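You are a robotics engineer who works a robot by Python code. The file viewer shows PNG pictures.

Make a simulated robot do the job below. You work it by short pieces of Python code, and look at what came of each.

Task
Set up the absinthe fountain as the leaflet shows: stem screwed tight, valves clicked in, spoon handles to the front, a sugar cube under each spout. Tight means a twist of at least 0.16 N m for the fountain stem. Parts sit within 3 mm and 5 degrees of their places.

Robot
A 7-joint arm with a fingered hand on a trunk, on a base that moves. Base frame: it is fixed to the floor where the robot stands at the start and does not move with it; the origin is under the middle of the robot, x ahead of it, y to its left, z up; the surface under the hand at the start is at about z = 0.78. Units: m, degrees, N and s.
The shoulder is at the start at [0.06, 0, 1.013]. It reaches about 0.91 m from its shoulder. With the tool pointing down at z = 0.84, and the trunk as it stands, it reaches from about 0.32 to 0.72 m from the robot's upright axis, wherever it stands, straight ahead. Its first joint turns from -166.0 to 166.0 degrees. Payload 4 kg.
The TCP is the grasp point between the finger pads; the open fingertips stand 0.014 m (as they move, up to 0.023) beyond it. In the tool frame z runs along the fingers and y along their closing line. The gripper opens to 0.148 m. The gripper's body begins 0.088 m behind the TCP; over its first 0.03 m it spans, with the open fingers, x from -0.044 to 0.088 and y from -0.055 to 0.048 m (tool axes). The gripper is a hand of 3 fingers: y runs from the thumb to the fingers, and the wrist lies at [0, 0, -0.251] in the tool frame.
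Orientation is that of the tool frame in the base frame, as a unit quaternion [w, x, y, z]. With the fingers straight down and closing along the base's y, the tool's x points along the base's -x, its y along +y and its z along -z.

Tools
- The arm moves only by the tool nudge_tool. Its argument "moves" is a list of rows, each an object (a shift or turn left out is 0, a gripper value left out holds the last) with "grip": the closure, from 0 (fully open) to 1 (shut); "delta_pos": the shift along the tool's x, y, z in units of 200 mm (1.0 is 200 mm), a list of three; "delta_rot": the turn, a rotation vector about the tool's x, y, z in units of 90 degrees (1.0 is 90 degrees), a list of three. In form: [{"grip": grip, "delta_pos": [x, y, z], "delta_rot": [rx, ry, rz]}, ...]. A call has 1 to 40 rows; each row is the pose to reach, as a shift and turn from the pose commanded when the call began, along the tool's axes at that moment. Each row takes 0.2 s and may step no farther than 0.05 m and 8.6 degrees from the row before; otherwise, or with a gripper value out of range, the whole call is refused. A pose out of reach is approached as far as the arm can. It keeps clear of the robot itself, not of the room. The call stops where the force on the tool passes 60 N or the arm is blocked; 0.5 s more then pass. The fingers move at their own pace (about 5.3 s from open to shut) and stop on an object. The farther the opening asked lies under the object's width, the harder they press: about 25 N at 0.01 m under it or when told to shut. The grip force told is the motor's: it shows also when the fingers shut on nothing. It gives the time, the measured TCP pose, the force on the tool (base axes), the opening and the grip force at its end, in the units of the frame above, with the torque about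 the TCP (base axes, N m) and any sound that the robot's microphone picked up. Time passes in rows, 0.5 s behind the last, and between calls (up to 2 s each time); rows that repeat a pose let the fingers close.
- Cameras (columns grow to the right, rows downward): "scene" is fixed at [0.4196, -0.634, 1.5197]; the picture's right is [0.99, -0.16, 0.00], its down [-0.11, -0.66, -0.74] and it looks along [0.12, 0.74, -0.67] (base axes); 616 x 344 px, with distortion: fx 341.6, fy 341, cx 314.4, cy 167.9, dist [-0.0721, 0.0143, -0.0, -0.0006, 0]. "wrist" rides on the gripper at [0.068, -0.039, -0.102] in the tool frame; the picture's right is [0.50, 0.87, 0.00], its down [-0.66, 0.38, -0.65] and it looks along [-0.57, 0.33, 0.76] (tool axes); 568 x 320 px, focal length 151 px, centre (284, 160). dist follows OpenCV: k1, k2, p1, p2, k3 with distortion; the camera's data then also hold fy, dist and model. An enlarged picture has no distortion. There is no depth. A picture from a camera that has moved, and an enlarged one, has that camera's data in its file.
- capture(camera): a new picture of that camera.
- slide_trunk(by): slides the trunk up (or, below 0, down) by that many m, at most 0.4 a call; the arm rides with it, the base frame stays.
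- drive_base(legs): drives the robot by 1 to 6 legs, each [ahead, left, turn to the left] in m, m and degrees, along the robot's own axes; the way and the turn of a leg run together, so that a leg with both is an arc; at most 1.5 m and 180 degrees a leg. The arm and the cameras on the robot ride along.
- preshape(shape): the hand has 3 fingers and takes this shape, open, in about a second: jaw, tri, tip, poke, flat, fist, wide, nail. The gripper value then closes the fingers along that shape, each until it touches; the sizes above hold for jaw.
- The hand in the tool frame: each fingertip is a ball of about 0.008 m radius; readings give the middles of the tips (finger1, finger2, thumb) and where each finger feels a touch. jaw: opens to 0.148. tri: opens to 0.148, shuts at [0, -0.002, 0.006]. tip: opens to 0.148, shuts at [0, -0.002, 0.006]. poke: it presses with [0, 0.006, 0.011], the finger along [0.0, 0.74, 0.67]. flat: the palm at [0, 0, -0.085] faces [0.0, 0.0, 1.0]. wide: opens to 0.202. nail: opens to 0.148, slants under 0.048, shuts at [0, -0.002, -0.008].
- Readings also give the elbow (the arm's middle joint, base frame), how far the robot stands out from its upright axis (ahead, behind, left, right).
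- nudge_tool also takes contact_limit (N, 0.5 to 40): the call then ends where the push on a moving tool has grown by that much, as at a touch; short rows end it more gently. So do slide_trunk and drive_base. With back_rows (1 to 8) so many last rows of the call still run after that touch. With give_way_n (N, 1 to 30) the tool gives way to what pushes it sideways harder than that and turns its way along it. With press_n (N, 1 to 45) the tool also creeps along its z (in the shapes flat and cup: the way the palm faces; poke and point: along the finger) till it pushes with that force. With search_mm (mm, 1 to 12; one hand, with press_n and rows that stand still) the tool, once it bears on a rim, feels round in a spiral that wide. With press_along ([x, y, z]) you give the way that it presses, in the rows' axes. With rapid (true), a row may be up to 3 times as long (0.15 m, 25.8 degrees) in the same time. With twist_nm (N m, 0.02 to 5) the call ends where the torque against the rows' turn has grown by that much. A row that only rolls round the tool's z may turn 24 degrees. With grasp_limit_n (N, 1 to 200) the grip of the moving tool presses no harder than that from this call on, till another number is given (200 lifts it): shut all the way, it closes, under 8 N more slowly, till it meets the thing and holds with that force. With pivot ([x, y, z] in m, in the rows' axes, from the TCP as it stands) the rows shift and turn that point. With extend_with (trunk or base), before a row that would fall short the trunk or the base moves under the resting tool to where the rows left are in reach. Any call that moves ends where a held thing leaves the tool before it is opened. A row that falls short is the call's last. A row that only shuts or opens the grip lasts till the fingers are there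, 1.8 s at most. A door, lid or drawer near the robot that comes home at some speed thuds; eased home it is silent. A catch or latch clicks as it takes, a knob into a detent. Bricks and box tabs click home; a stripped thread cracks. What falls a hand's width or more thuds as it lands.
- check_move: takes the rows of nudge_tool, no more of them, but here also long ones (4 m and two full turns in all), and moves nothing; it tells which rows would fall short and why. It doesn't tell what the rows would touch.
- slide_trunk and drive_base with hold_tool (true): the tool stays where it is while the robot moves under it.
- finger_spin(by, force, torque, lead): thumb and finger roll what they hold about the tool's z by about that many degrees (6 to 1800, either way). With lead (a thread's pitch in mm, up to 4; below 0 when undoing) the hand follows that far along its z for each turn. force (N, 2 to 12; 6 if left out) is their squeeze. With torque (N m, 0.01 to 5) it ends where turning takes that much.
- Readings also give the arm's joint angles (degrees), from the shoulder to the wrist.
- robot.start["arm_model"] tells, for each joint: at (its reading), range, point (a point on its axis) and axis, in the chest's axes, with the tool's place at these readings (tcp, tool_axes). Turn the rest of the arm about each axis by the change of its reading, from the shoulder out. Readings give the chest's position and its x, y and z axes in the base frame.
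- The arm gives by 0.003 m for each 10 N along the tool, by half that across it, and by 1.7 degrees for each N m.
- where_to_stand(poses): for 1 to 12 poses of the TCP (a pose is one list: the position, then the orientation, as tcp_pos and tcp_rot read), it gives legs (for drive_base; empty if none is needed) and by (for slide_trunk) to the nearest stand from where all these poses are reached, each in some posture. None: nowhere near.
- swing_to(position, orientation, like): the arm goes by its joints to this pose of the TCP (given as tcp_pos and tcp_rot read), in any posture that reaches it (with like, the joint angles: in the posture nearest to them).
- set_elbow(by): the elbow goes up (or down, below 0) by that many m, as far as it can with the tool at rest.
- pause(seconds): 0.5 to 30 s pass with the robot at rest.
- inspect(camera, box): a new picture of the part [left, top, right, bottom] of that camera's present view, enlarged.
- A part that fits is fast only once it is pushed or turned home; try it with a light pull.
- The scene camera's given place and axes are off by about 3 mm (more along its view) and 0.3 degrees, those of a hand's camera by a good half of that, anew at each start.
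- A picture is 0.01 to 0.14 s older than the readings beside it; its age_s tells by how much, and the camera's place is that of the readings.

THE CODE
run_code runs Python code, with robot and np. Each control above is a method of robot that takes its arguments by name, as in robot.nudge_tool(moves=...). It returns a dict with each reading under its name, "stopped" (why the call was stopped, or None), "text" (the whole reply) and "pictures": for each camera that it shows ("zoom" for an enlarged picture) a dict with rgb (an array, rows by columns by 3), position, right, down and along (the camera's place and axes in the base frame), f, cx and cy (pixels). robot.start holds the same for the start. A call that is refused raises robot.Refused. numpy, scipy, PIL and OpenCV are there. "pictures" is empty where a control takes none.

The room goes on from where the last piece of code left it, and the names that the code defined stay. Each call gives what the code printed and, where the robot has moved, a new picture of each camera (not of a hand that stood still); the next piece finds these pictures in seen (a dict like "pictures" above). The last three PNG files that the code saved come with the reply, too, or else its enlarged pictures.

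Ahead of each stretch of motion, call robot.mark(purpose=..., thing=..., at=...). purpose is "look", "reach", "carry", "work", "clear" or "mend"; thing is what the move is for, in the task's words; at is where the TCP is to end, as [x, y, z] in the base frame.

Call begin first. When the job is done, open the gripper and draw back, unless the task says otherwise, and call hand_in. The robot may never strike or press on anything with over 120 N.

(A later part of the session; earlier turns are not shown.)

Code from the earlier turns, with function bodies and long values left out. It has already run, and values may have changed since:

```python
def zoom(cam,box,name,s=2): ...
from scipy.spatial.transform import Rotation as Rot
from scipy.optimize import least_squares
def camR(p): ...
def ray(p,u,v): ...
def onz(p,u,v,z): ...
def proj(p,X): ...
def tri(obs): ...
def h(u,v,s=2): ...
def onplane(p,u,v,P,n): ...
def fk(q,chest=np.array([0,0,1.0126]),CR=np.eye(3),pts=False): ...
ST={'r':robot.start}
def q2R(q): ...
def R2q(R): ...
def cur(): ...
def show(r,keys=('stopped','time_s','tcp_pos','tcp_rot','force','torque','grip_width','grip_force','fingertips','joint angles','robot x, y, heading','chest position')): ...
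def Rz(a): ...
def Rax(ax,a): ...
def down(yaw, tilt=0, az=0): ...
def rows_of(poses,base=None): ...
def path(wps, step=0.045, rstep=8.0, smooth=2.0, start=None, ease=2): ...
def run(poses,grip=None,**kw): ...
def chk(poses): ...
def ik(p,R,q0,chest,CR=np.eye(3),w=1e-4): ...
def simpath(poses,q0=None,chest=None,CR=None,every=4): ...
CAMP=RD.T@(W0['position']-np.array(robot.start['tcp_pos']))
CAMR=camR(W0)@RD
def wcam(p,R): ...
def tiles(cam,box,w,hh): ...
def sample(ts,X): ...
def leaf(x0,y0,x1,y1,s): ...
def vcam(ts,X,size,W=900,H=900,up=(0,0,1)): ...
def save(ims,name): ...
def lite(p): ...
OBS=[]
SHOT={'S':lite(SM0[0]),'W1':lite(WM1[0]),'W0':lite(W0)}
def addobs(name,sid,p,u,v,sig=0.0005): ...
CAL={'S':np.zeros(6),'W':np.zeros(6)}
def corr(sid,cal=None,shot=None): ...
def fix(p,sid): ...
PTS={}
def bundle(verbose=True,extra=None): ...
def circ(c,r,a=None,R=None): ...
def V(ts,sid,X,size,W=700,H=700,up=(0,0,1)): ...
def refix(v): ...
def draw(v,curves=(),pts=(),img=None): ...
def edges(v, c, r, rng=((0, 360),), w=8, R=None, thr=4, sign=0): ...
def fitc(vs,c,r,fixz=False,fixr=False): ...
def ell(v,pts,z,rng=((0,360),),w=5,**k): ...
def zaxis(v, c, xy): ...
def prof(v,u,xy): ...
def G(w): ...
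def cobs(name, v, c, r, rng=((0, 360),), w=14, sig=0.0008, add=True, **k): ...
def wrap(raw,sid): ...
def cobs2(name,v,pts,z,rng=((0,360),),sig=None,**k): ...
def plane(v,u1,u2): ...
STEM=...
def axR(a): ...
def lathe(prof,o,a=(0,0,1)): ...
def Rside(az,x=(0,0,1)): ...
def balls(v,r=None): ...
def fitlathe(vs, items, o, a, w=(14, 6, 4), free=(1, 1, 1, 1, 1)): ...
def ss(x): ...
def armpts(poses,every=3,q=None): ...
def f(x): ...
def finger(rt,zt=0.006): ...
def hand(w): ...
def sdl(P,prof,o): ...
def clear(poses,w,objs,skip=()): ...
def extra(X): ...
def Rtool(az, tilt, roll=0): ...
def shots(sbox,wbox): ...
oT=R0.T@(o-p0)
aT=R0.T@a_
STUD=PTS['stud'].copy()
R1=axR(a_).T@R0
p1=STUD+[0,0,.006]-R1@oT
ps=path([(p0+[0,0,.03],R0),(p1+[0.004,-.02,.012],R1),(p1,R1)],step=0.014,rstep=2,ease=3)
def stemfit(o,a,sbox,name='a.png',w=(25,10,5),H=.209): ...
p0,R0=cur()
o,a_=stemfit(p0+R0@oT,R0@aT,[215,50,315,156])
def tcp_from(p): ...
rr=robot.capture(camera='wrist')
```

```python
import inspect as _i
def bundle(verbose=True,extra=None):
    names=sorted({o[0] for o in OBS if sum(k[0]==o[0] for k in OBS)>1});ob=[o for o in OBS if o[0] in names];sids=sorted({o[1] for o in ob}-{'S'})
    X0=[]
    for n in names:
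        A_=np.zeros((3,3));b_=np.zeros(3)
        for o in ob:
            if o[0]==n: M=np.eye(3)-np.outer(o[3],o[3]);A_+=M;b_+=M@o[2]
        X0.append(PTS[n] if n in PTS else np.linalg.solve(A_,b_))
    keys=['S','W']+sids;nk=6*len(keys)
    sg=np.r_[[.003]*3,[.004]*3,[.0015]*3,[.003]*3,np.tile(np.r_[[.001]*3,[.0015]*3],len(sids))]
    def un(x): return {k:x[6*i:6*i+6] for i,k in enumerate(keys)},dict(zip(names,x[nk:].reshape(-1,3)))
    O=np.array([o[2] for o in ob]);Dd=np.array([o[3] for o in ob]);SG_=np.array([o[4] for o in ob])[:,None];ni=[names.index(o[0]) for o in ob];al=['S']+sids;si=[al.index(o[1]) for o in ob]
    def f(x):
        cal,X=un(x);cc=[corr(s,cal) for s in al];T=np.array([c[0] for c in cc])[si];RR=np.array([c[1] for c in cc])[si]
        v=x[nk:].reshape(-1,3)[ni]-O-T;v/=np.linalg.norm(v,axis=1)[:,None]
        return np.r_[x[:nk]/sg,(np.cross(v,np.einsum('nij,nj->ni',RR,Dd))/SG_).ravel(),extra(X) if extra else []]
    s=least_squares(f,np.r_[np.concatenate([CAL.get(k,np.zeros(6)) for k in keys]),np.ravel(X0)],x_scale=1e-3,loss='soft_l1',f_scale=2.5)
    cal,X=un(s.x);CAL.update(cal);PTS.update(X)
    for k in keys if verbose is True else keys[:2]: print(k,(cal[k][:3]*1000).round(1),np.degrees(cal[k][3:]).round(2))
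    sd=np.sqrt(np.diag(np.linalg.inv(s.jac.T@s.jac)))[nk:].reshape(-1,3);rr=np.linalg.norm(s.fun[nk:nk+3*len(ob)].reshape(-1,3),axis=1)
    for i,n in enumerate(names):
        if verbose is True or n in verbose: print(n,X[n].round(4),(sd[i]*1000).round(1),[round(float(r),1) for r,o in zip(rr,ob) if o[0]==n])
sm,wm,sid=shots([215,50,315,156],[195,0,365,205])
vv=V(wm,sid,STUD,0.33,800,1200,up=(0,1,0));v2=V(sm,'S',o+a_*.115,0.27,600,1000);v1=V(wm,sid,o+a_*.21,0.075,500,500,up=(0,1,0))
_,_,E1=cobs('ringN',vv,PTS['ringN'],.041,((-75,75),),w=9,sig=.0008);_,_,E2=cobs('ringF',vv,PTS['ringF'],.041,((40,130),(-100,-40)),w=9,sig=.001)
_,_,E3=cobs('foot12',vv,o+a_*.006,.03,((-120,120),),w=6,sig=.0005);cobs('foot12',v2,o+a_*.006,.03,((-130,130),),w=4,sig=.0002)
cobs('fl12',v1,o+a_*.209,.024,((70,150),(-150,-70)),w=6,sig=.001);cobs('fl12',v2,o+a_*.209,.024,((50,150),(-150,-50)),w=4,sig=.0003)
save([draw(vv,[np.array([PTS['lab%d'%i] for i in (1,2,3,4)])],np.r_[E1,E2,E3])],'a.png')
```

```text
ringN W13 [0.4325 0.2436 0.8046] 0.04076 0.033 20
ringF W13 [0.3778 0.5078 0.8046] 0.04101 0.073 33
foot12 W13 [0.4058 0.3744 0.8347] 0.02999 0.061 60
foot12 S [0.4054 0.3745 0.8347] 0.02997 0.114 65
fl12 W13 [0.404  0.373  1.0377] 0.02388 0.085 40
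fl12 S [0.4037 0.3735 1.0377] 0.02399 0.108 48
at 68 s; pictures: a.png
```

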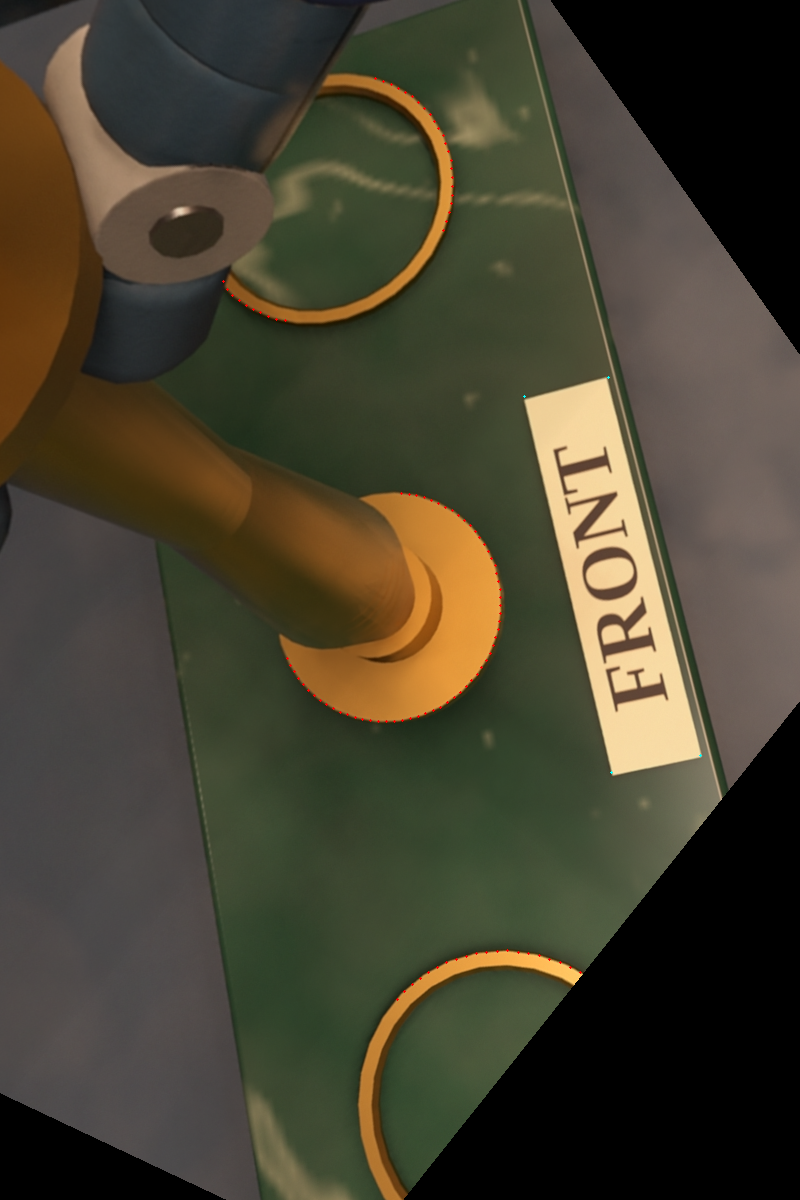

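```python
for n,u in dict(lab1=(524.5,398.5),lab2=(608,377.5),lab3=(612.5,775),lab4=(701.5,757)).items(): addobs(n,sid,vv['raw'],*u,.0008)
bundle(('stud','foot12','fl12','ringN','ringF','lab1','g1foot','jarrim0'),extra)
STUD=PTS['stud'].copy();a_=PTS['fl12']-PTS['foot12'];print(np.linalg.norm(a_));a_/=np.linalg.norm(a_);o=PTS['foot12']-.006*a_
ST['cmd']=(np.array(ST['r']['tcp_pos'],float),q2R(ST['r']['tcp_rot']))
def meas(): return np.array(ST['r']['tcp_pos'],float),q2R(ST['r']['tcp_rot'])
def cur(): return ST['cmd'][0].copy(),ST['cmd'][1].copy()
def sync(k=1.0):
    (pc,Rc),(pm,Rm)=cur(),meas();ST['cmd']=(pc+k*(pm-pc),Rc@Rot.from_rotvec(k*Rot.from_matrix(Rc.T@Rm).as_rotvec()).as_matrix())
KEYS=('stopped','time_s','tcp_pos','tcp_rot','force','torque','grip_width','grip_force','fingertips','joint angles')
def show(r):
    ST['r']=r;print('; '.join(f"{k}: {r[k]}" for k in r if k not in('text','pictures','shape','elbow','trunk travel left (down, up)','stands out','chest axes','chest position','robot x, y, heading') and not k.startswith('stopped in')));return r
def run(poses,grip=None,**kw):
    poses=[list(P)+[None]*(3-len(P)) for P in poses]
    if grip is not None: poses[0][2]=grip
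    for i in range(0,len(poses),40):
        ch=poses[i:i+40];r=show(robot.nudge_tool(moves=rows_of(ch,cur()),**kw));ST['cmd']=(np.array(ch[-1][0],float),ch[-1][1])
        d=meas()[0]-cur()[0];print('   meas-cmd mm',(d*1000).round(1))
        if r['stopped'] or 'press_n' in kw or 'give_way_n' in kw or np.linalg.norm(d)>0.008: sync(1.0)
        elif np.linalg.norm(r['force'])<8: sync(0.25)
        if r['stopped']: break
    return r
p0,R0=cur();oT=R0.T@(o-p0);aT=R0.T@a_
R1=axR(a_).T@R0;p1=STUD+[0,0,.004]-R1@oT;p2=p1-[0,0,.021]
ps=path([(p1,R1)],step=0.003,ease=0)+path([(p2,R1)],step=0.0015,start=(p1,R1),ease=0)
r=run(ps,contact_limit=4);print(r['text'].split('\n')[0],'foot',cur()[0]+cur()[1]@oT)
p0,R0=cur();o,a_=stemfit(p0+R0@oT,R0@aT,[215,50,315,156])
```

```text
S [-3.1  0.8  0.5] [-0.1   0.16 -0.03]
W [-1.8  0.7  0.9] [ 0.11  0.03 -0.07]
fl12 [0.4039 0.3734 1.0378] [0.7 0.8 1.5] [0.1, 0.2]
foot12 [0.4056 0.375  0.8343] [0.6 0.6 1.5] [0.0, 0.0]
g1foot [ 0.3641 -0.0423  0.7839] [0.6 0.7 1.6] [0.2, 0.4]
jarrim0 [0.6358 0.3823 0.9459] [0.7 0.8 1.5] [0.3, 0.2, 0.3]
lab1 [0.4392 0.4397 0.8016] [0.7 0.7 1.5] [0.4, 0.4, 0.0]
ringF [0.378  0.5086 0.8047] [0.7 0.6 1.5] [0.4, 0.3, 0.4]
ringN [0.4323 0.2441 0.8047] [0.5 0.6 1.5] [0.3, 0.6, 0.2]
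stud [0.4052 0.3764 0.8185] [0.6 0.6 1.5] [0.1, 0.3, 0.5, 0.4]
0.20344545286808613
stopped: stopped in row 16: the force on the tool changed by as much as was asked; the commanded pose now lies on the row's line, as far along as the tool got; time_s: 71.4; tcp_pos: [0.4038, 0.3764, 1.0002]; tcp_rot: [0.051, 0.818, -0.571, -0.032]; force: [-1.5, -1.4, -4.2]; torque: [0.0, 0.02, 0.02]; grip_width: 0.0212; grip_force: 20.2; fingertips: [[0.011, 0.0082, 0.0048], [-0.0112, 0.0082, 0.0053], [0.0, -0.0179, 0.0038]]; touch: [[0.0096, 0.0048, 0.0038], [-0.0085, 0.005, 0.0027], [0.0009, -0.0125, 0.0034]]; joint angles: [-17.8, 48.2, 47.0, 81.7, -31.4, 70.6, -131.9]; joints allow a turn about the tool's z of: [360.0, -50.0]
   meas-cmd mm [-1.5 -0.6  7.5]
time_s: 71.4 foot [0.4032 0.3756 0.809 ]
fit [0.4054 0.3766 0.8077] [-0.0019  0.0017  1.    ] med px 0.48 [60, 41, 65, 50]
foot W14 [0.4056 0.3767 0.8137] 0.03006 0.055 60
foot S [0.405  0.3764 0.8137] 0.02998 0.008 65
in tool [-0.0008 -0.0247  0.1909] [ 0.0036  0.1213 -0.9926] tilt 0.15
at 71 s; pictures: scene, wrist, a.png
```

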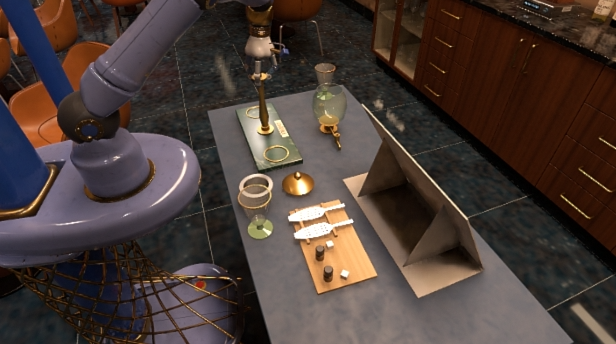

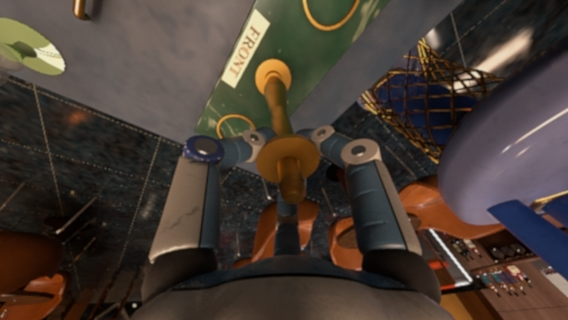

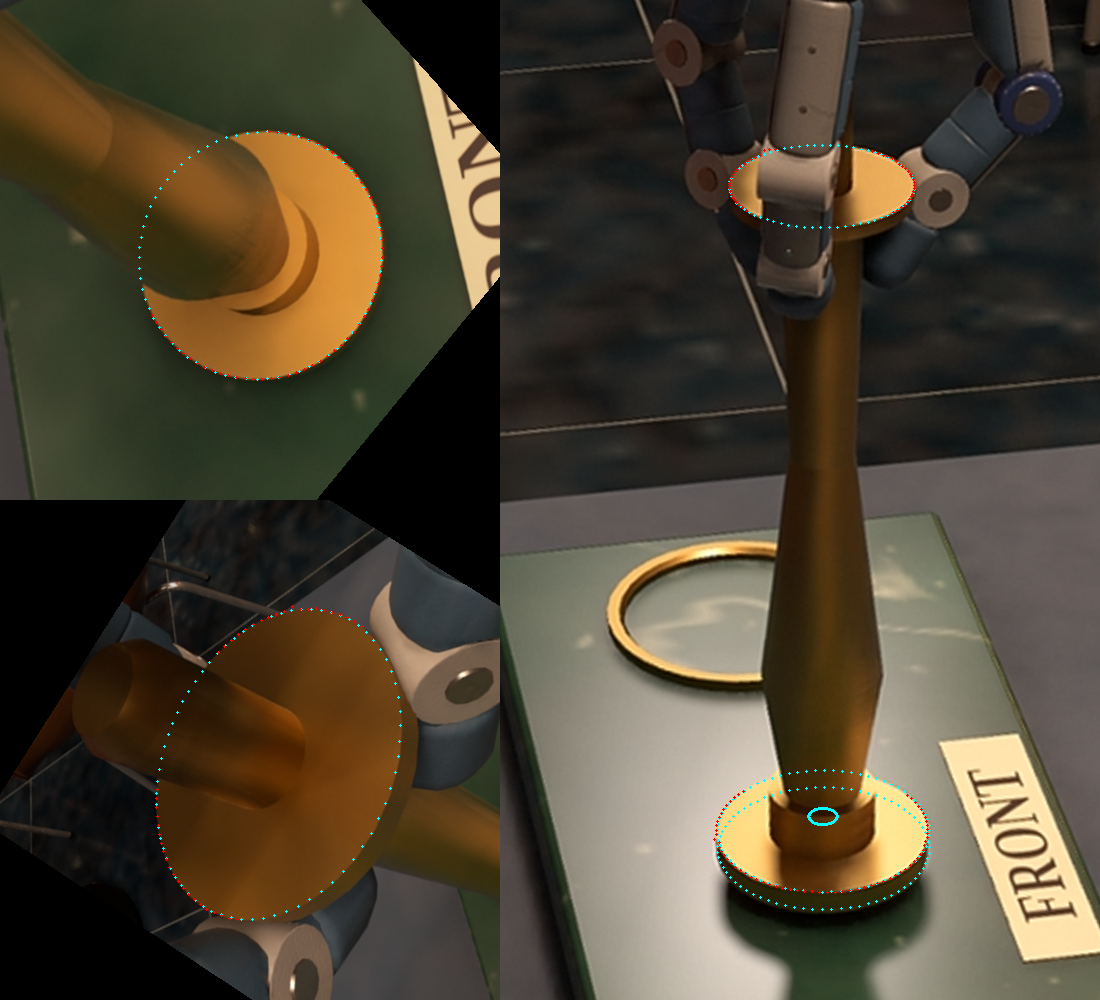

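```python
p0,R0=cur();ax0=p0+R0@[-0.0002,-0.0014,0]
robot.mark(purpose='work',thing='fountain stem',at=(p0-[0,0,.006]).tolist())
ps=[[ax0+Rz(-a)@(p0-ax0),Rz(-a)@R0,None] for a in np.cumsum([4]+[8.3]*34+[4])]
r=run(ps,press_n=3,press_along=(R0.T@[0,0,-1]).tolist(),twist_nm=0.22)
def footz(name='a.png',z0=None):
    sm=tiles('scene',[215,50,315,156],100,56);o=np.r_[STUD[:2],z0 or ST.get('fz',.8077)];v2=V(sm,'S',o+[0,0,.115],0.27,600,1000);out=[];EE=[]
    for hh,rad,rng in((.006,.03,((60,140),(-140,-60))),(.2095,.024,((50,150),(-150,-50)))):
        c=o+[0,0,hh]
        for ww in(14,6,3): E=edges(v2,c,rad,rng,ww);c,_,e=fitc([(v2,E)],c,rad,fixz=True,fixr=True)
        X,t=zaxis(v2,c,STUD[:2]);out.append(X-[0,0,hh]);EE.append(E);print('  ',X-[0,0,hh],round(e,2))
    ST['fz']=out[0][2];save([draw(v2,[circ(PTS['ringF'],.041)],np.vstack(EE))],name)
footz()
```

```text
stopped: None; time_s: 79.1; tcp_pos: [0.4048, 0.3764, 0.9981]; tcp_rot: [0.063, 0.998, -0.002, 0.001]; force: [-2.1, -5.5, -3.3]; torque: [-0.06, -0.02, 0.03]; grip_width: 0.0215; grip_force: 19.9; fingertips: [[0.0104, 0.0074, 0.0043], [-0.0109, 0.0085, 0.0048], [0.0001, -0.018, 0.0047]]; touch: [[0.009, 0.0048, 0.0027], [-0.0078, 0.0062, 0.0034], [0.0009, -0.0125, 0.0043]]; joint angles: [-64.5, 40.8, -22.5, 83.1, 10.6, 64.0, 131.4]; joints allow a turn about the tool's z of: [70.0, -340.0]
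   meas-cmd mm [-0.4  0.7 -2.1]
   [0.405  0.3764 0.8065] 0.07
   [0.405  0.3764 0.8064] 0.1
at 79 s; pictures: scene, wrist, a.png
```

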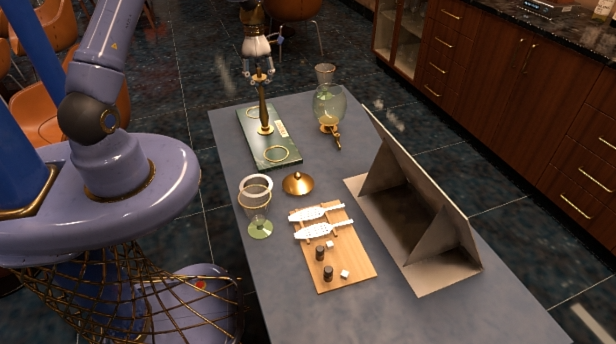

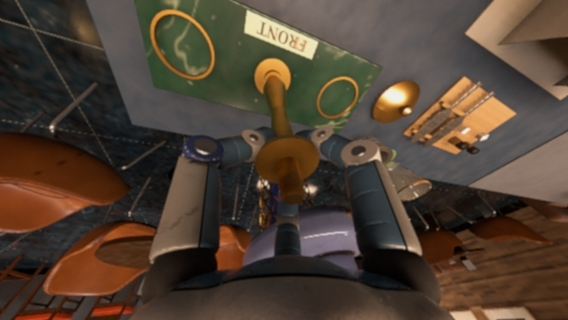

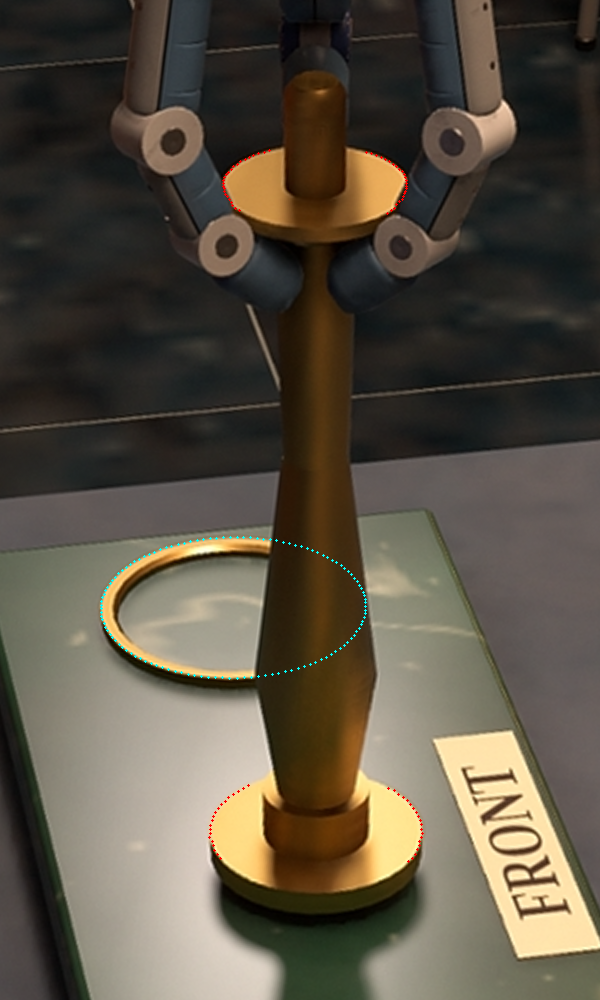

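```python
def yaw_of(R): return np.degrees(np.arctan2(R[1,1],R[0,1]))-90
p0,R0=cur();print(yaw_of(R0))
Y0,Y1=125.,-195.
def stroke(first=False,step=20.,lim=9,tw=0.15):
    p0,R0=cur();pz=np.r_[STUD[:2],ST['fz']+0.186]
    y=yaw_of(R0);y=y-360*np.round((y-ST.get('y',-180))/360)
    n=int(np.ceil((Y0-y)/23));ps=[[p0,R0,G(0.042)]]
    if first: ps+=[[pz,down(y+3),None]];y+=3
    r=run(ps) if first else None
    ps=([] if first else ps)+[[pz if first else p0,down(a),None] for a in np.linspace(y,Y0,n+1)[1:]]+[[pz,down(Y0),None]]*(0 if first else 1)+[[pz,down(Y0),1.0]]
    r=run(ps,grasp_limit_n=lim)
    if r['stopped']: return r
    n=int(np.ceil((Y0-Y1)/step))
    r=run([[pz-[0,0,.0015*(Y0-a)/360],down(a),None] for a in np.linspace(Y0,Y1,n+1)[1:]],twist_nm=tw);ST['y']=Y1
    footz();return r
try: r=stroke(True)
except robot.Refused as e: print('refused',e)
```

```text
-180.23783775607166
stopped: None; time_s: 81.6; tcp_pos: [0.4065, 0.3782, 0.9925]; tcp_rot: [0.0, 1.0, 0.024, 0.002]; force: [0.1, 0.6, 0.4]; torque: [-0.02, -0.01, -0.03]; grip_width: 0.0416; grip_force: 0.0; fingertips: [[0.0252, 0.0151, 0.0061], [-0.025, 0.0139, 0.0058], [-0.0002, -0.0289, 0.0053]]; joint angles: [-61.3, 37.2, -19.8, 89.5, 14.1, 55.6, 124.5]; joints allow a turn about the tool's z of: [80.0, -350.0]
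   meas-cmd mm [ 1.3  1.8 -0. ]
stopped: None; time_s: 86.7; tcp_pos: [0.4056, 0.3768, 0.9907]; tcp_rot: [0.0, 0.888, -0.46, 0.0]; force: [0.5, -0.4, -0.1]; torque: [-0.03, 0.1, 0.02]; grip_width: 0.0162; grip_force: 7.2; fingertips: [[0.0141, 0.0077, 0.0062], [-0.0144, 0.0073, 0.0058], [0.0003, -0.0152, 0.0059]]; touch: [[0.0081, 0.0053, 0.006], [-0.0094, 0.0052, 0.0058], [0.001, -0.0101, 0.0059]]; joint angles: [-15.4, 45.6, 48.9, 89.6, -37.4, 62.3, -141.5]; joints allow a turn about the tool's z of: [360.0, -40.0]
   meas-cmd mm [ 0.4  0.4 -1.8]
stopped: None; time_s: 90.4; tcp_pos: [0.4057, 0.377, 0.9889]; tcp_rot: [0.001, 0.991, -0.132, 0.001]; force: [0.8, 3.4, -0.3]; torque: [-0.09, 0.04, 0.03]; grip_width: 0.0162; grip_force: 8.8; fingertips: [[0.0141, 0.0077, 0.0062], [-0.0144, 0.0073, 0.0058], [0.0003, -0.0152, 0.0059]]; touch: [[0.0097, 0.0051, 0.0049], [-0.0087, 0.0053, 0.0062], [0.0015, -0.0099, 0.0063]]; joint angles: [-63.6, 37.9, -23.1, 89.7, 16.8, 55.9, 140.5]; joints allow a turn about the tool's z of: [60.0, -360.0]
   meas-cmd mm [ 0.5  0.6 -2.3]
   [0.405  0.3764 0.8052] 0.08
   [0.4049 0.3764 0.805 ] 0.02
at 90 s; pictures: scene, wrist, a.png
```

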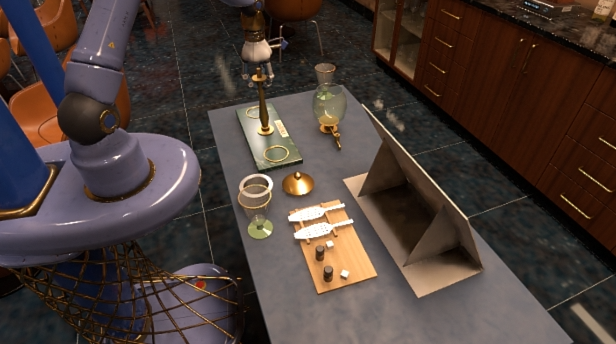

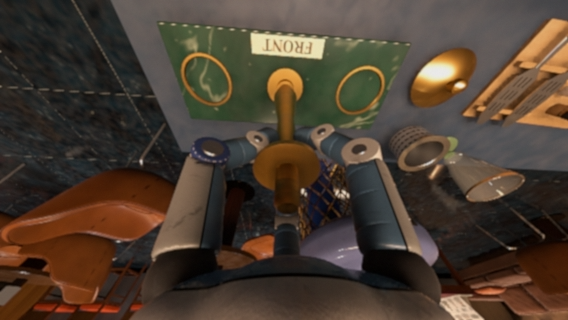

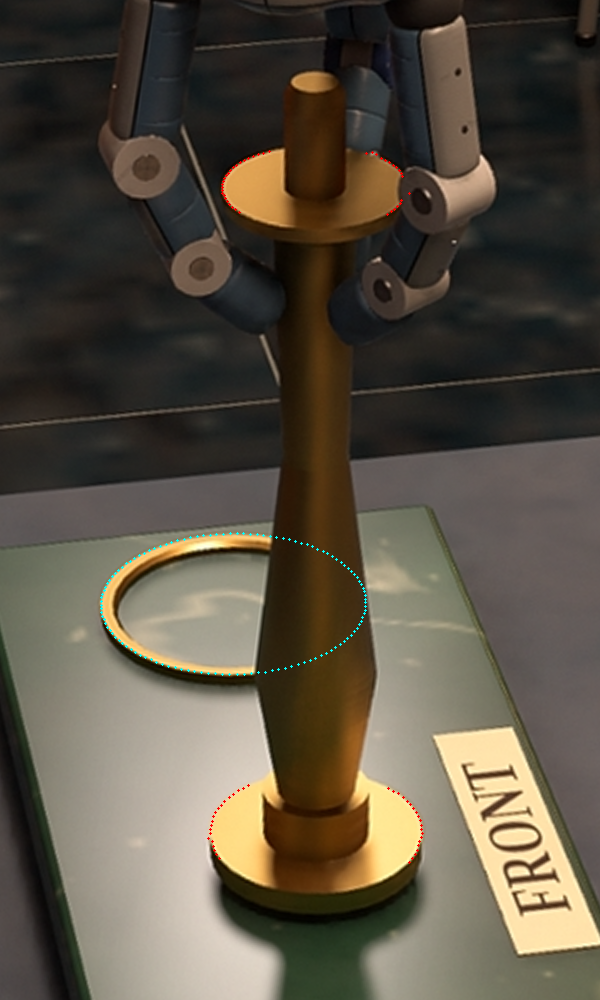

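```python
def stroke(step=20.,lim=9,tw=0.15,Y1=Y1):
    p0,R0=cur();pz=np.r_[STUD[:2],ST['fz']+0.186];y=ST['y']
    n=int(np.ceil((Y0-y)/23))
    ps=[[p0,R0,G(0.034)]]+[[p0+(pz-p0)*t,down(y+(Y0-y)*t),None] for t in np.linspace(0,1,n+1)[1:]]+[[pz,down(Y0),1.0]]
    r=run(ps,grasp_limit_n=lim)
    if r['stopped']: return r
    n=int(np.ceil((Y0-Y1)/step))
    r=run([[pz-[0,0,.0015*(Y0-a)/360],down(a),None] for a in np.linspace(Y0,Y1,n+1)[1:]],twist_nm=tw);ST['y']=Y1
    footz();return r
for k in range(2):
    r=stroke()
    if r['stopped']: break
```

```text
stopped: None; time_s: 96.2; tcp_pos: [0.4059, 0.378, 0.9913]; tcp_rot: [-0.001, 0.887, -0.462, -0.004]; force: [0.5, 0.8, 0.3]; torque: [-0.06, 0.11, -0.01]; grip_width: 0.0172; grip_force: 6.7; fingertips: [[0.0141, 0.0077, 0.0062], [-0.014, 0.0086, 0.0065], [-0.0004, -0.0151, 0.0061]]; touch: [[0.0087, 0.0061, 0.0059], [-0.0088, 0.0075, 0.0055], [-0.001, -0.0233, -0.0184]]; joint angles: [-14.9, 45.9, 49.6, 89.5, -37.6, 62.4, -141.3]; joints allow a turn about the tool's z of: [360.0, -40.0]
   meas-cmd mm [0.7 1.6 0.1]
stopped: None; time_s: 99.9; tcp_pos: [0.4048, 0.3767, 0.9894]; tcp_rot: [0.002, 0.991, -0.133, 0.0]; force: [0.3, 2.4, 1.1]; torque: [-0.18, 0.03, 0.03]; grip_width: 0.0173; grip_force: 9.0; fingertips: [[0.0135, 0.0084, 0.0051], [-0.0144, 0.0085, 0.0057], [-0.0004, -0.0151, 0.0061]]; touch: [[0.011, 0.0045, 0.0053], [-0.0089, 0.0055, 0.0061], [-0.0004, -0.0227, -0.0189]]; joint angles: [-63.3, 37.9, -22.8, 89.6, 16.6, 56.0, 140.8]; joints allow a turn about the tool's z of: [60.0, -360.0]
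   meas-cmd mm [-0.4  0.3 -0.4]
   [0.405  0.3764 0.8039] 0.07
   [0.4049 0.3764 0.8037] 0.05
stopped: None; time_s: 105.6; tcp_pos: [0.405, 0.3762, 0.9895]; tcp_rot: [0.0, 0.888, -0.46, -0.003]; force: [1.0, 1.3, 0.8]; torque: [-0.04, 0.16, -0.02]; grip_width: 0.0181; grip_force: 6.4; fingertips: [[0.0135, 0.0084, 0.0051], [-0.0144, 0.0085, 0.0057], [-0.0002, -0.0171, 0.0042]]; touch: [[0.0079, 0.0059, 0.0053], [-0.0091, 0.0049, 0.0065], [-0.0009, -0.0239, -0.0189]]; joint angles: [-14.8, 46.1, 49.9, 89.7, -38.2, 62.5, -141.0]; joints allow a turn about the tool's z of: [360.0, -40.0]
   meas-cmd mm [-0.2 -0.2 -0.4]
stopped: None; time_s: 109.3; tcp_pos: [0.4053, 0.3768, 0.9889]; tcp_rot: [0.002, 0.991, -0.13, 0.002]; force: [0.8, 2.5, 0.0]; torque: [-0.16, 0.08, 0.02]; grip_width: 0.0164; grip_force: 8.9; fingertips: [[0.0133, 0.0079, 0.0052], [-0.013, 0.0079, 0.0065], [-0.0001, -0.016, 0.0052]]; touch: [[0.0086, 0.0049, 0.0046], [-0.0086, 0.0048, 0.0065], [-0.0011, -0.0242, -0.0192]]; joint angles: [-63.5, 37.9, -22.7, 89.9, 16.2, 55.5, 140.8]; joints allow a turn about the tool's z of: [60.0, -360.0]
   meas-cmd mm [0.1 0.4 0.4]
   [0.405  0.3764 0.8025] 0.08
   [0.405  0.3764 0.8023] 0.04
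at 109 s; pictures: scene, wrist, a.png
```

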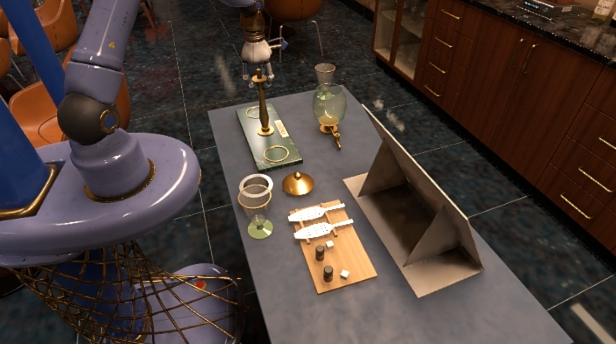

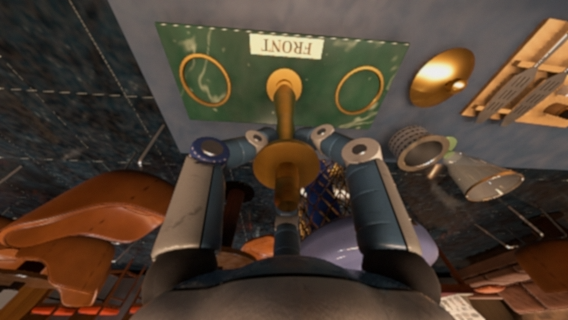

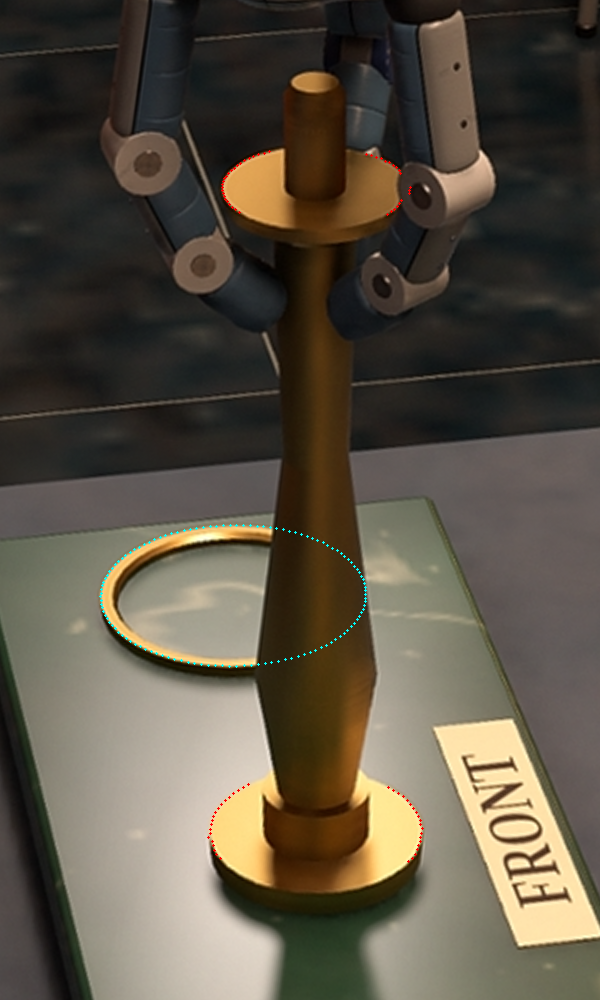

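```python
ST['fz']-=0.002
p0,R0=cur();pz=np.r_[STUD[:2],ST['fz']+0.186];y=ST['y'];ST['fz']+=0.002
ps=[[p0,R0,G(0.034)]]+[[p0+(pz-p0)*t,down(y+(Y0-y)*t),None] for t in np.linspace(0,1,15)[1:]]+[[pz,down(Y0),1.0]]
r=run(ps,grasp_limit_n=20)
an=np.cumsum([12,16,16,16,16,16,14,12,10]+[6.2]*31)
r=run([[pz-[0,0,.0015*a/360],down(Y0-a),None] for a in an],twist_nm=0.16)
print(yaw_of(cur()[1]));footz()
```

```text
stopped: None; time_s: 115.3; tcp_pos: [0.4067, 0.3777, 0.986]; tcp_rot: [-0.001, 0.888, -0.46, -0.001]; force: [1.0, 0.4, 0.0]; torque: [-0.05, 0.08, -0.03]; grip_width: 0.0176; grip_force: 14.0; fingertips: [[0.0124, 0.0071, 0.005], [-0.0136, 0.0094, 0.006], [-0.0002, -0.0159, 0.0049]]; touch: [[0.0086, 0.0048, 0.0054], [-0.0113, 0.0059, 0.0065], [-0.0015, -0.0098, 0.005]]; joint angles: [-14.7, 46.4, 49.9, 90.1, -38.8, 62.0, -140.6]; joints allow a turn about the tool's z of: [360.0, -40.0]
   meas-cmd mm [ 1.5  1.3 -0.5]
stopped: stopped in row 21: the torque grew by the amount asked; the commanded pose is now the measured one; time_s: 120.1; tcp_pos: [0.4035, 0.3782, 0.9855]; tcp_rot: [0.0, 0.561, 0.828, 0.006]; force: [0.3, 2.2, -0.2]; torque: [0.0, 0.01, 0.1]; grip_width: 0.018; grip_force: 19.7; fingertips: [[0.0136, 0.0076, 0.0045], [-0.0122, 0.009, 0.0051], [-0.0004, -0.015, 0.0049]]; touch: [[0.0103, 0.0039, 0.0055], [-0.0074, 0.0071, 0.0047], [-0.0004, -0.0101, 0.0058]]; joint angles: [-42.8, 35.9, 6.6, 91.0, -4.7, 52.6, 29.2]; joints allow a turn about the tool's z of: [190.0, -240.0]
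   meas-cmd mm [-1.7  1.8  0.3]
-68.24004079016258
   [0.405  0.3764 0.8018] 0.06
   [0.405  0.3764 0.8016] 0.01
at 120 s; pictures: scene, wrist, a.png
```

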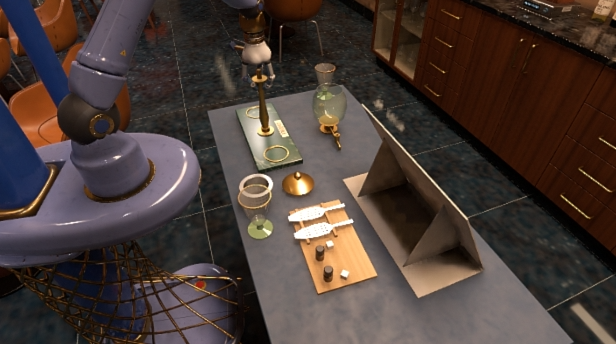

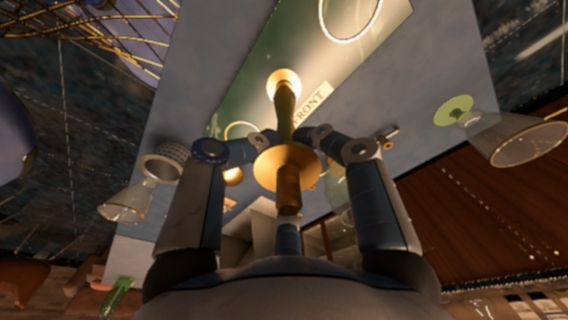

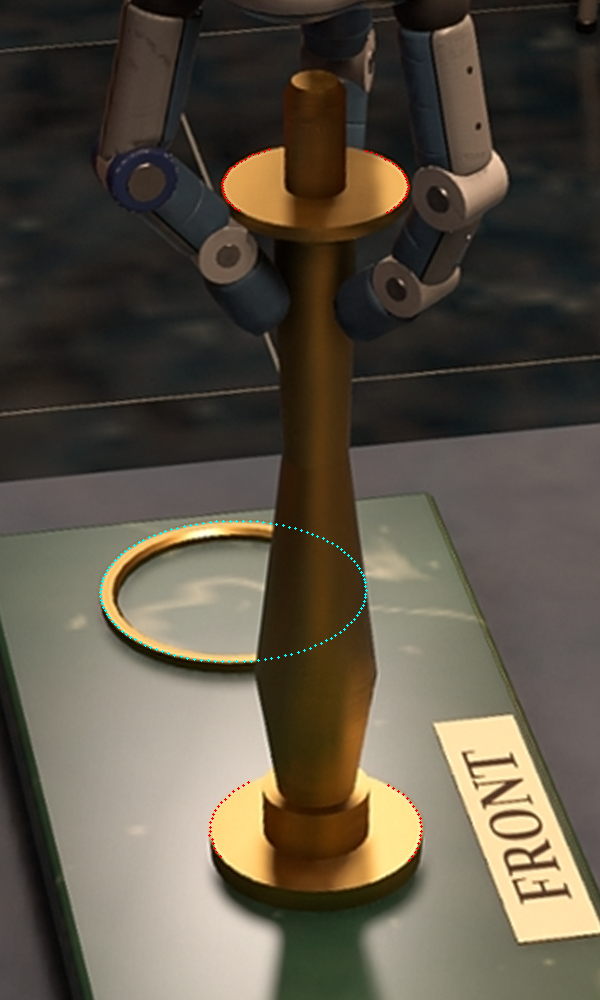

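```python
p0,R0=cur();p0=pz-[0,0,.0008];ST['cmd']=(p0,R0)
r=run([[p0,Rz(-a)@R0,None] for a in np.arange(1,17)*1.2],twist_nm=0.16)
print(yaw_of(cur()[1]));footz()
```

```text
stopped: stopped in row 6: the torque grew by the amount asked; the commanded pose is now the measured one; time_s: 122.8; tcp_pos: [0.4036, 0.3784, 0.9853]; tcp_rot: [0.002, 0.602, 0.799, 0.009]; force: [-0.5, 2.5, 0.3]; torque: [0.01, -0.05, 0.21]; grip_width: 0.0181; grip_force: 20.4; fingertips: [[0.0118, 0.0087, 0.0043], [-0.0141, 0.0069, 0.0045], [-0.0004, -0.015, 0.0049]]; touch: [[0.008, 0.0049, 0.005], [-0.009, 0.005, 0.0048], [0.0003, -0.01, 0.0047]]; joint angles: [-44.0, 35.7, 5.1, 91.3, -3.9, 52.2, 34.5]; joints allow a turn about the tool's z of: [180.0, -240.0]
   meas-cmd mm [-1.6  2.  -0.4]
-73.99546463568308
   [0.405  0.3764 0.8017] 0.05
   [0.405  0.3764 0.8016] 0.01
at 123 s; pictures: scene, wrist, a.png
```

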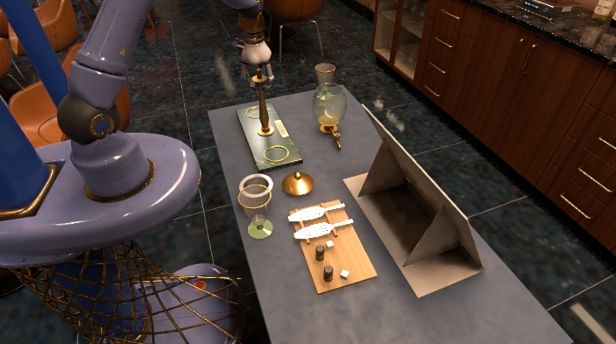

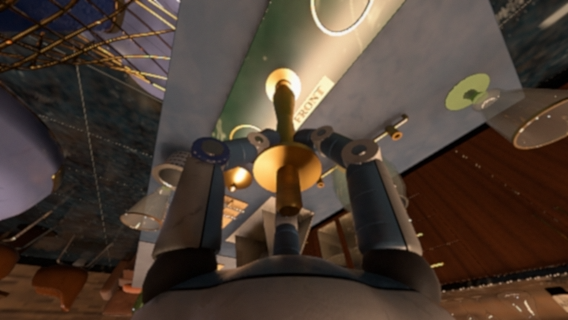

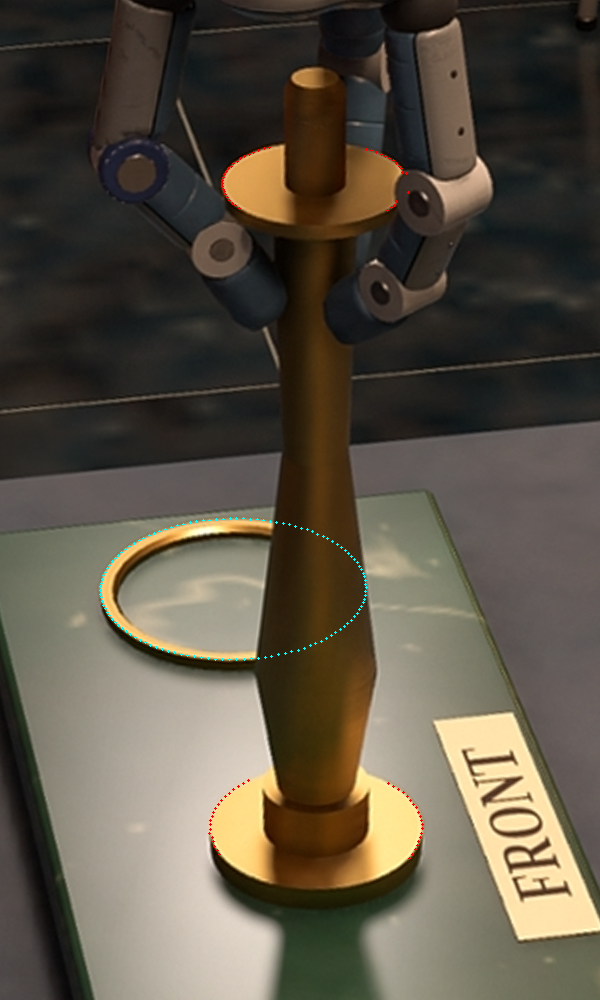

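```python
So=np.r_[0.4051,0.3764,0.8017]
p0,R0=cur();Rj=down(-74)
robot.mark(purpose='clear',thing='fountain stem',at=[0.5,0.27,1.09])
ps=path([(np.r_[So[:2],1.085],Rj),([0.5,0.27,1.09],Rj)],step=0.03)
clear(ps,0.07,{'stem':(STEM,So)})
ps=[[p0,R0,G(0.068)]]+ps;ps[1][2]=0.0
r=run(ps)
J0=np.r_[PTS['jarrim0'][:2],0.7817]
robot.mark(purpose='reach',thing='jar',at=[J0[0],J0[1],0.885])
r=show(robot.drive_base(legs=[[-0.01,0.19,0]]));sync();print(r['text'])
```

```text
clearance stem (0.0093, 1, 'tip1')
stopped: None; time_s: 127.5; tcp_pos: [0.5003, 0.2672, 1.0882]; tcp_rot: [-0.001, 0.605, 0.797, -0.001]; force: [0.2, 0.1, -0.8]; torque: [0.03, 0.02, 0.01]; grip_width: 0.1482; grip_force: 0.2; fingertips: [[0.0709, 0.042, 0.0065], [-0.0708, 0.0414, 0.0055], [0.0001, -0.0838, 0.0062]]; joint angles: [-29.1, 30.2, 3.2, 80.9, -1.6, 69.1, 16.8]; joints allow a turn about the tool's z of: [190.0, -220.0]
   meas-cmd mm [ 0.3 -2.8 -1.8]
stopped: None; time_s: 129.5; tcp_pos: [0.4891, 0.461, 1.0878]; tcp_rot: [-0.002, 0.604, 0.797, -0.001]; force: [-0.4, -1.3, 0.3]; torque: [0.04, -0.02, -0.01]; grip_width: 0.1482; grip_force: 0.1; fingertips: [[0.0709, 0.042, 0.0065], [-0.0708, 0.0414, 0.0055], [0.0001, -0.0838, 0.0062]]; joint angles: [-29.1, 30.2, 3.2, 80.9, -1.6, 69.1, 16.8]
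time_s: 129.5
tcp_pos: [0.4891, 0.461, 1.0878]
tcp_rot: [-0.002, 0.604, 0.797, -0.001]
force: [-0.4, -1.3, 0.3]
torque: [0.04, -0.02, -0.01]
grip_width: 0.1482
grip_force: 0.1
shape: jaw
fingertips: [[0.0709, 0.042, 0.0065], [-0.0708, 0.0414, 0.0055], [0.0001, -0.0838, 0.0062]]
joint angles: [-29.1, 30.2, 3.2, 80.9, -1.6, 69.1, 16.8]
elbow: [0.2249, 0.2931, 1.4186]
trunk travel left (down, up): [-0.583, 0.007]
robot x, y, heading: [-0.0093, 0.1962, 0.5]
stands out: [0.571, 0.296, 0.358, 0.3]
chest position: [-0.0108, 0.1916, 1.1494]
chest axes: [[1.0, 0.0015, -0.0002], [-0.0015, 1.0, 0.0004], [0.0002, -0.0004, 1.0]]
at 130 s; pictures: scene, wrist
```

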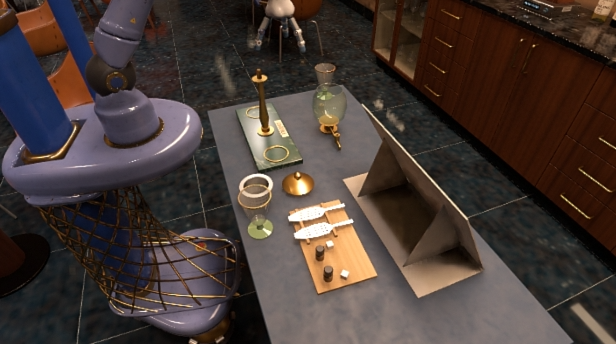

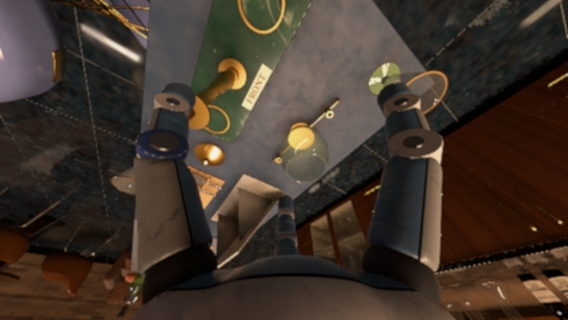

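```python
sm,wm,sid=shots([225,55,365,160],[185,0,415,195])
JAR=[(0,.032),(.005,.032),(.005,.018),(.033,.018),(.04,.037),(.054,.055),(.10,.0625),(.144,.057),(.1645,.046)]
va=V(wm,sid,[0.40,0.41,0.81],0.3,800,1000,up=(0,1,0));vb=V(wm,sid,J0+[0,0,.08],0.27,1000,1000)
_,_,E1=cobs('ringF',va,PTS['ringF'],.041,((-50,50),(80,130),(-130,-80)),w=12,sig=.001,add=False)
_,_,E2=cobs('footS',va,So+[0,0,.006],.03,((40,120),(-120,-40)),w=12,sig=.001,add=False)
_,_,E3=cobs('jarfloor0',vb,PTS['jarfloor0'],.037,w=12,add=False);_,_,E4=cobs('jarrim0',vb,PTS['jarrim0'],.046,w=5,add=False)
save([draw(va,[np.array([PTS['lab%d'%i] for i in (1,2,3,4)]),circ(PTS['ringF'],.041)]+lathe(STEM[1:2],So),np.r_[E1,E2]),draw(vb,lathe(JAR,J0)+[circ(PTS['sockN0'],.009),circ(PTS['sockF0'],.009)])],'a.png')
for z in (.095,.10,.105,.11):
    print(z);clear([[J0+[0,0,z],Rj]],0.12,{'jar':(JAR,J0)},skip=('tip','dis'))
```

```text
ringF W15 [0.3785 0.5089 0.8047] 0.04118 0.056 38
footS W15 [0.4058 0.3761 0.8077] 0.03016 0.011 40
jarfloor0 W15 [0.6376 0.3824 0.8207] 0.03719 0.071 90
jarrim0 W15 [0.636  0.3824 0.9459] 0.04485 0.238 82
0.095
  clearance jar (-0.0041, 0, 'prox0')
0.1
  clearance jar (-0.0008, 0, 'prox0')
0.105
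  clearance jar (0.0025, 0, 'prox0')
0.11
  clearance jar (0.0058, 0, 'prox0')
at 130 s; pictures: a.png
```

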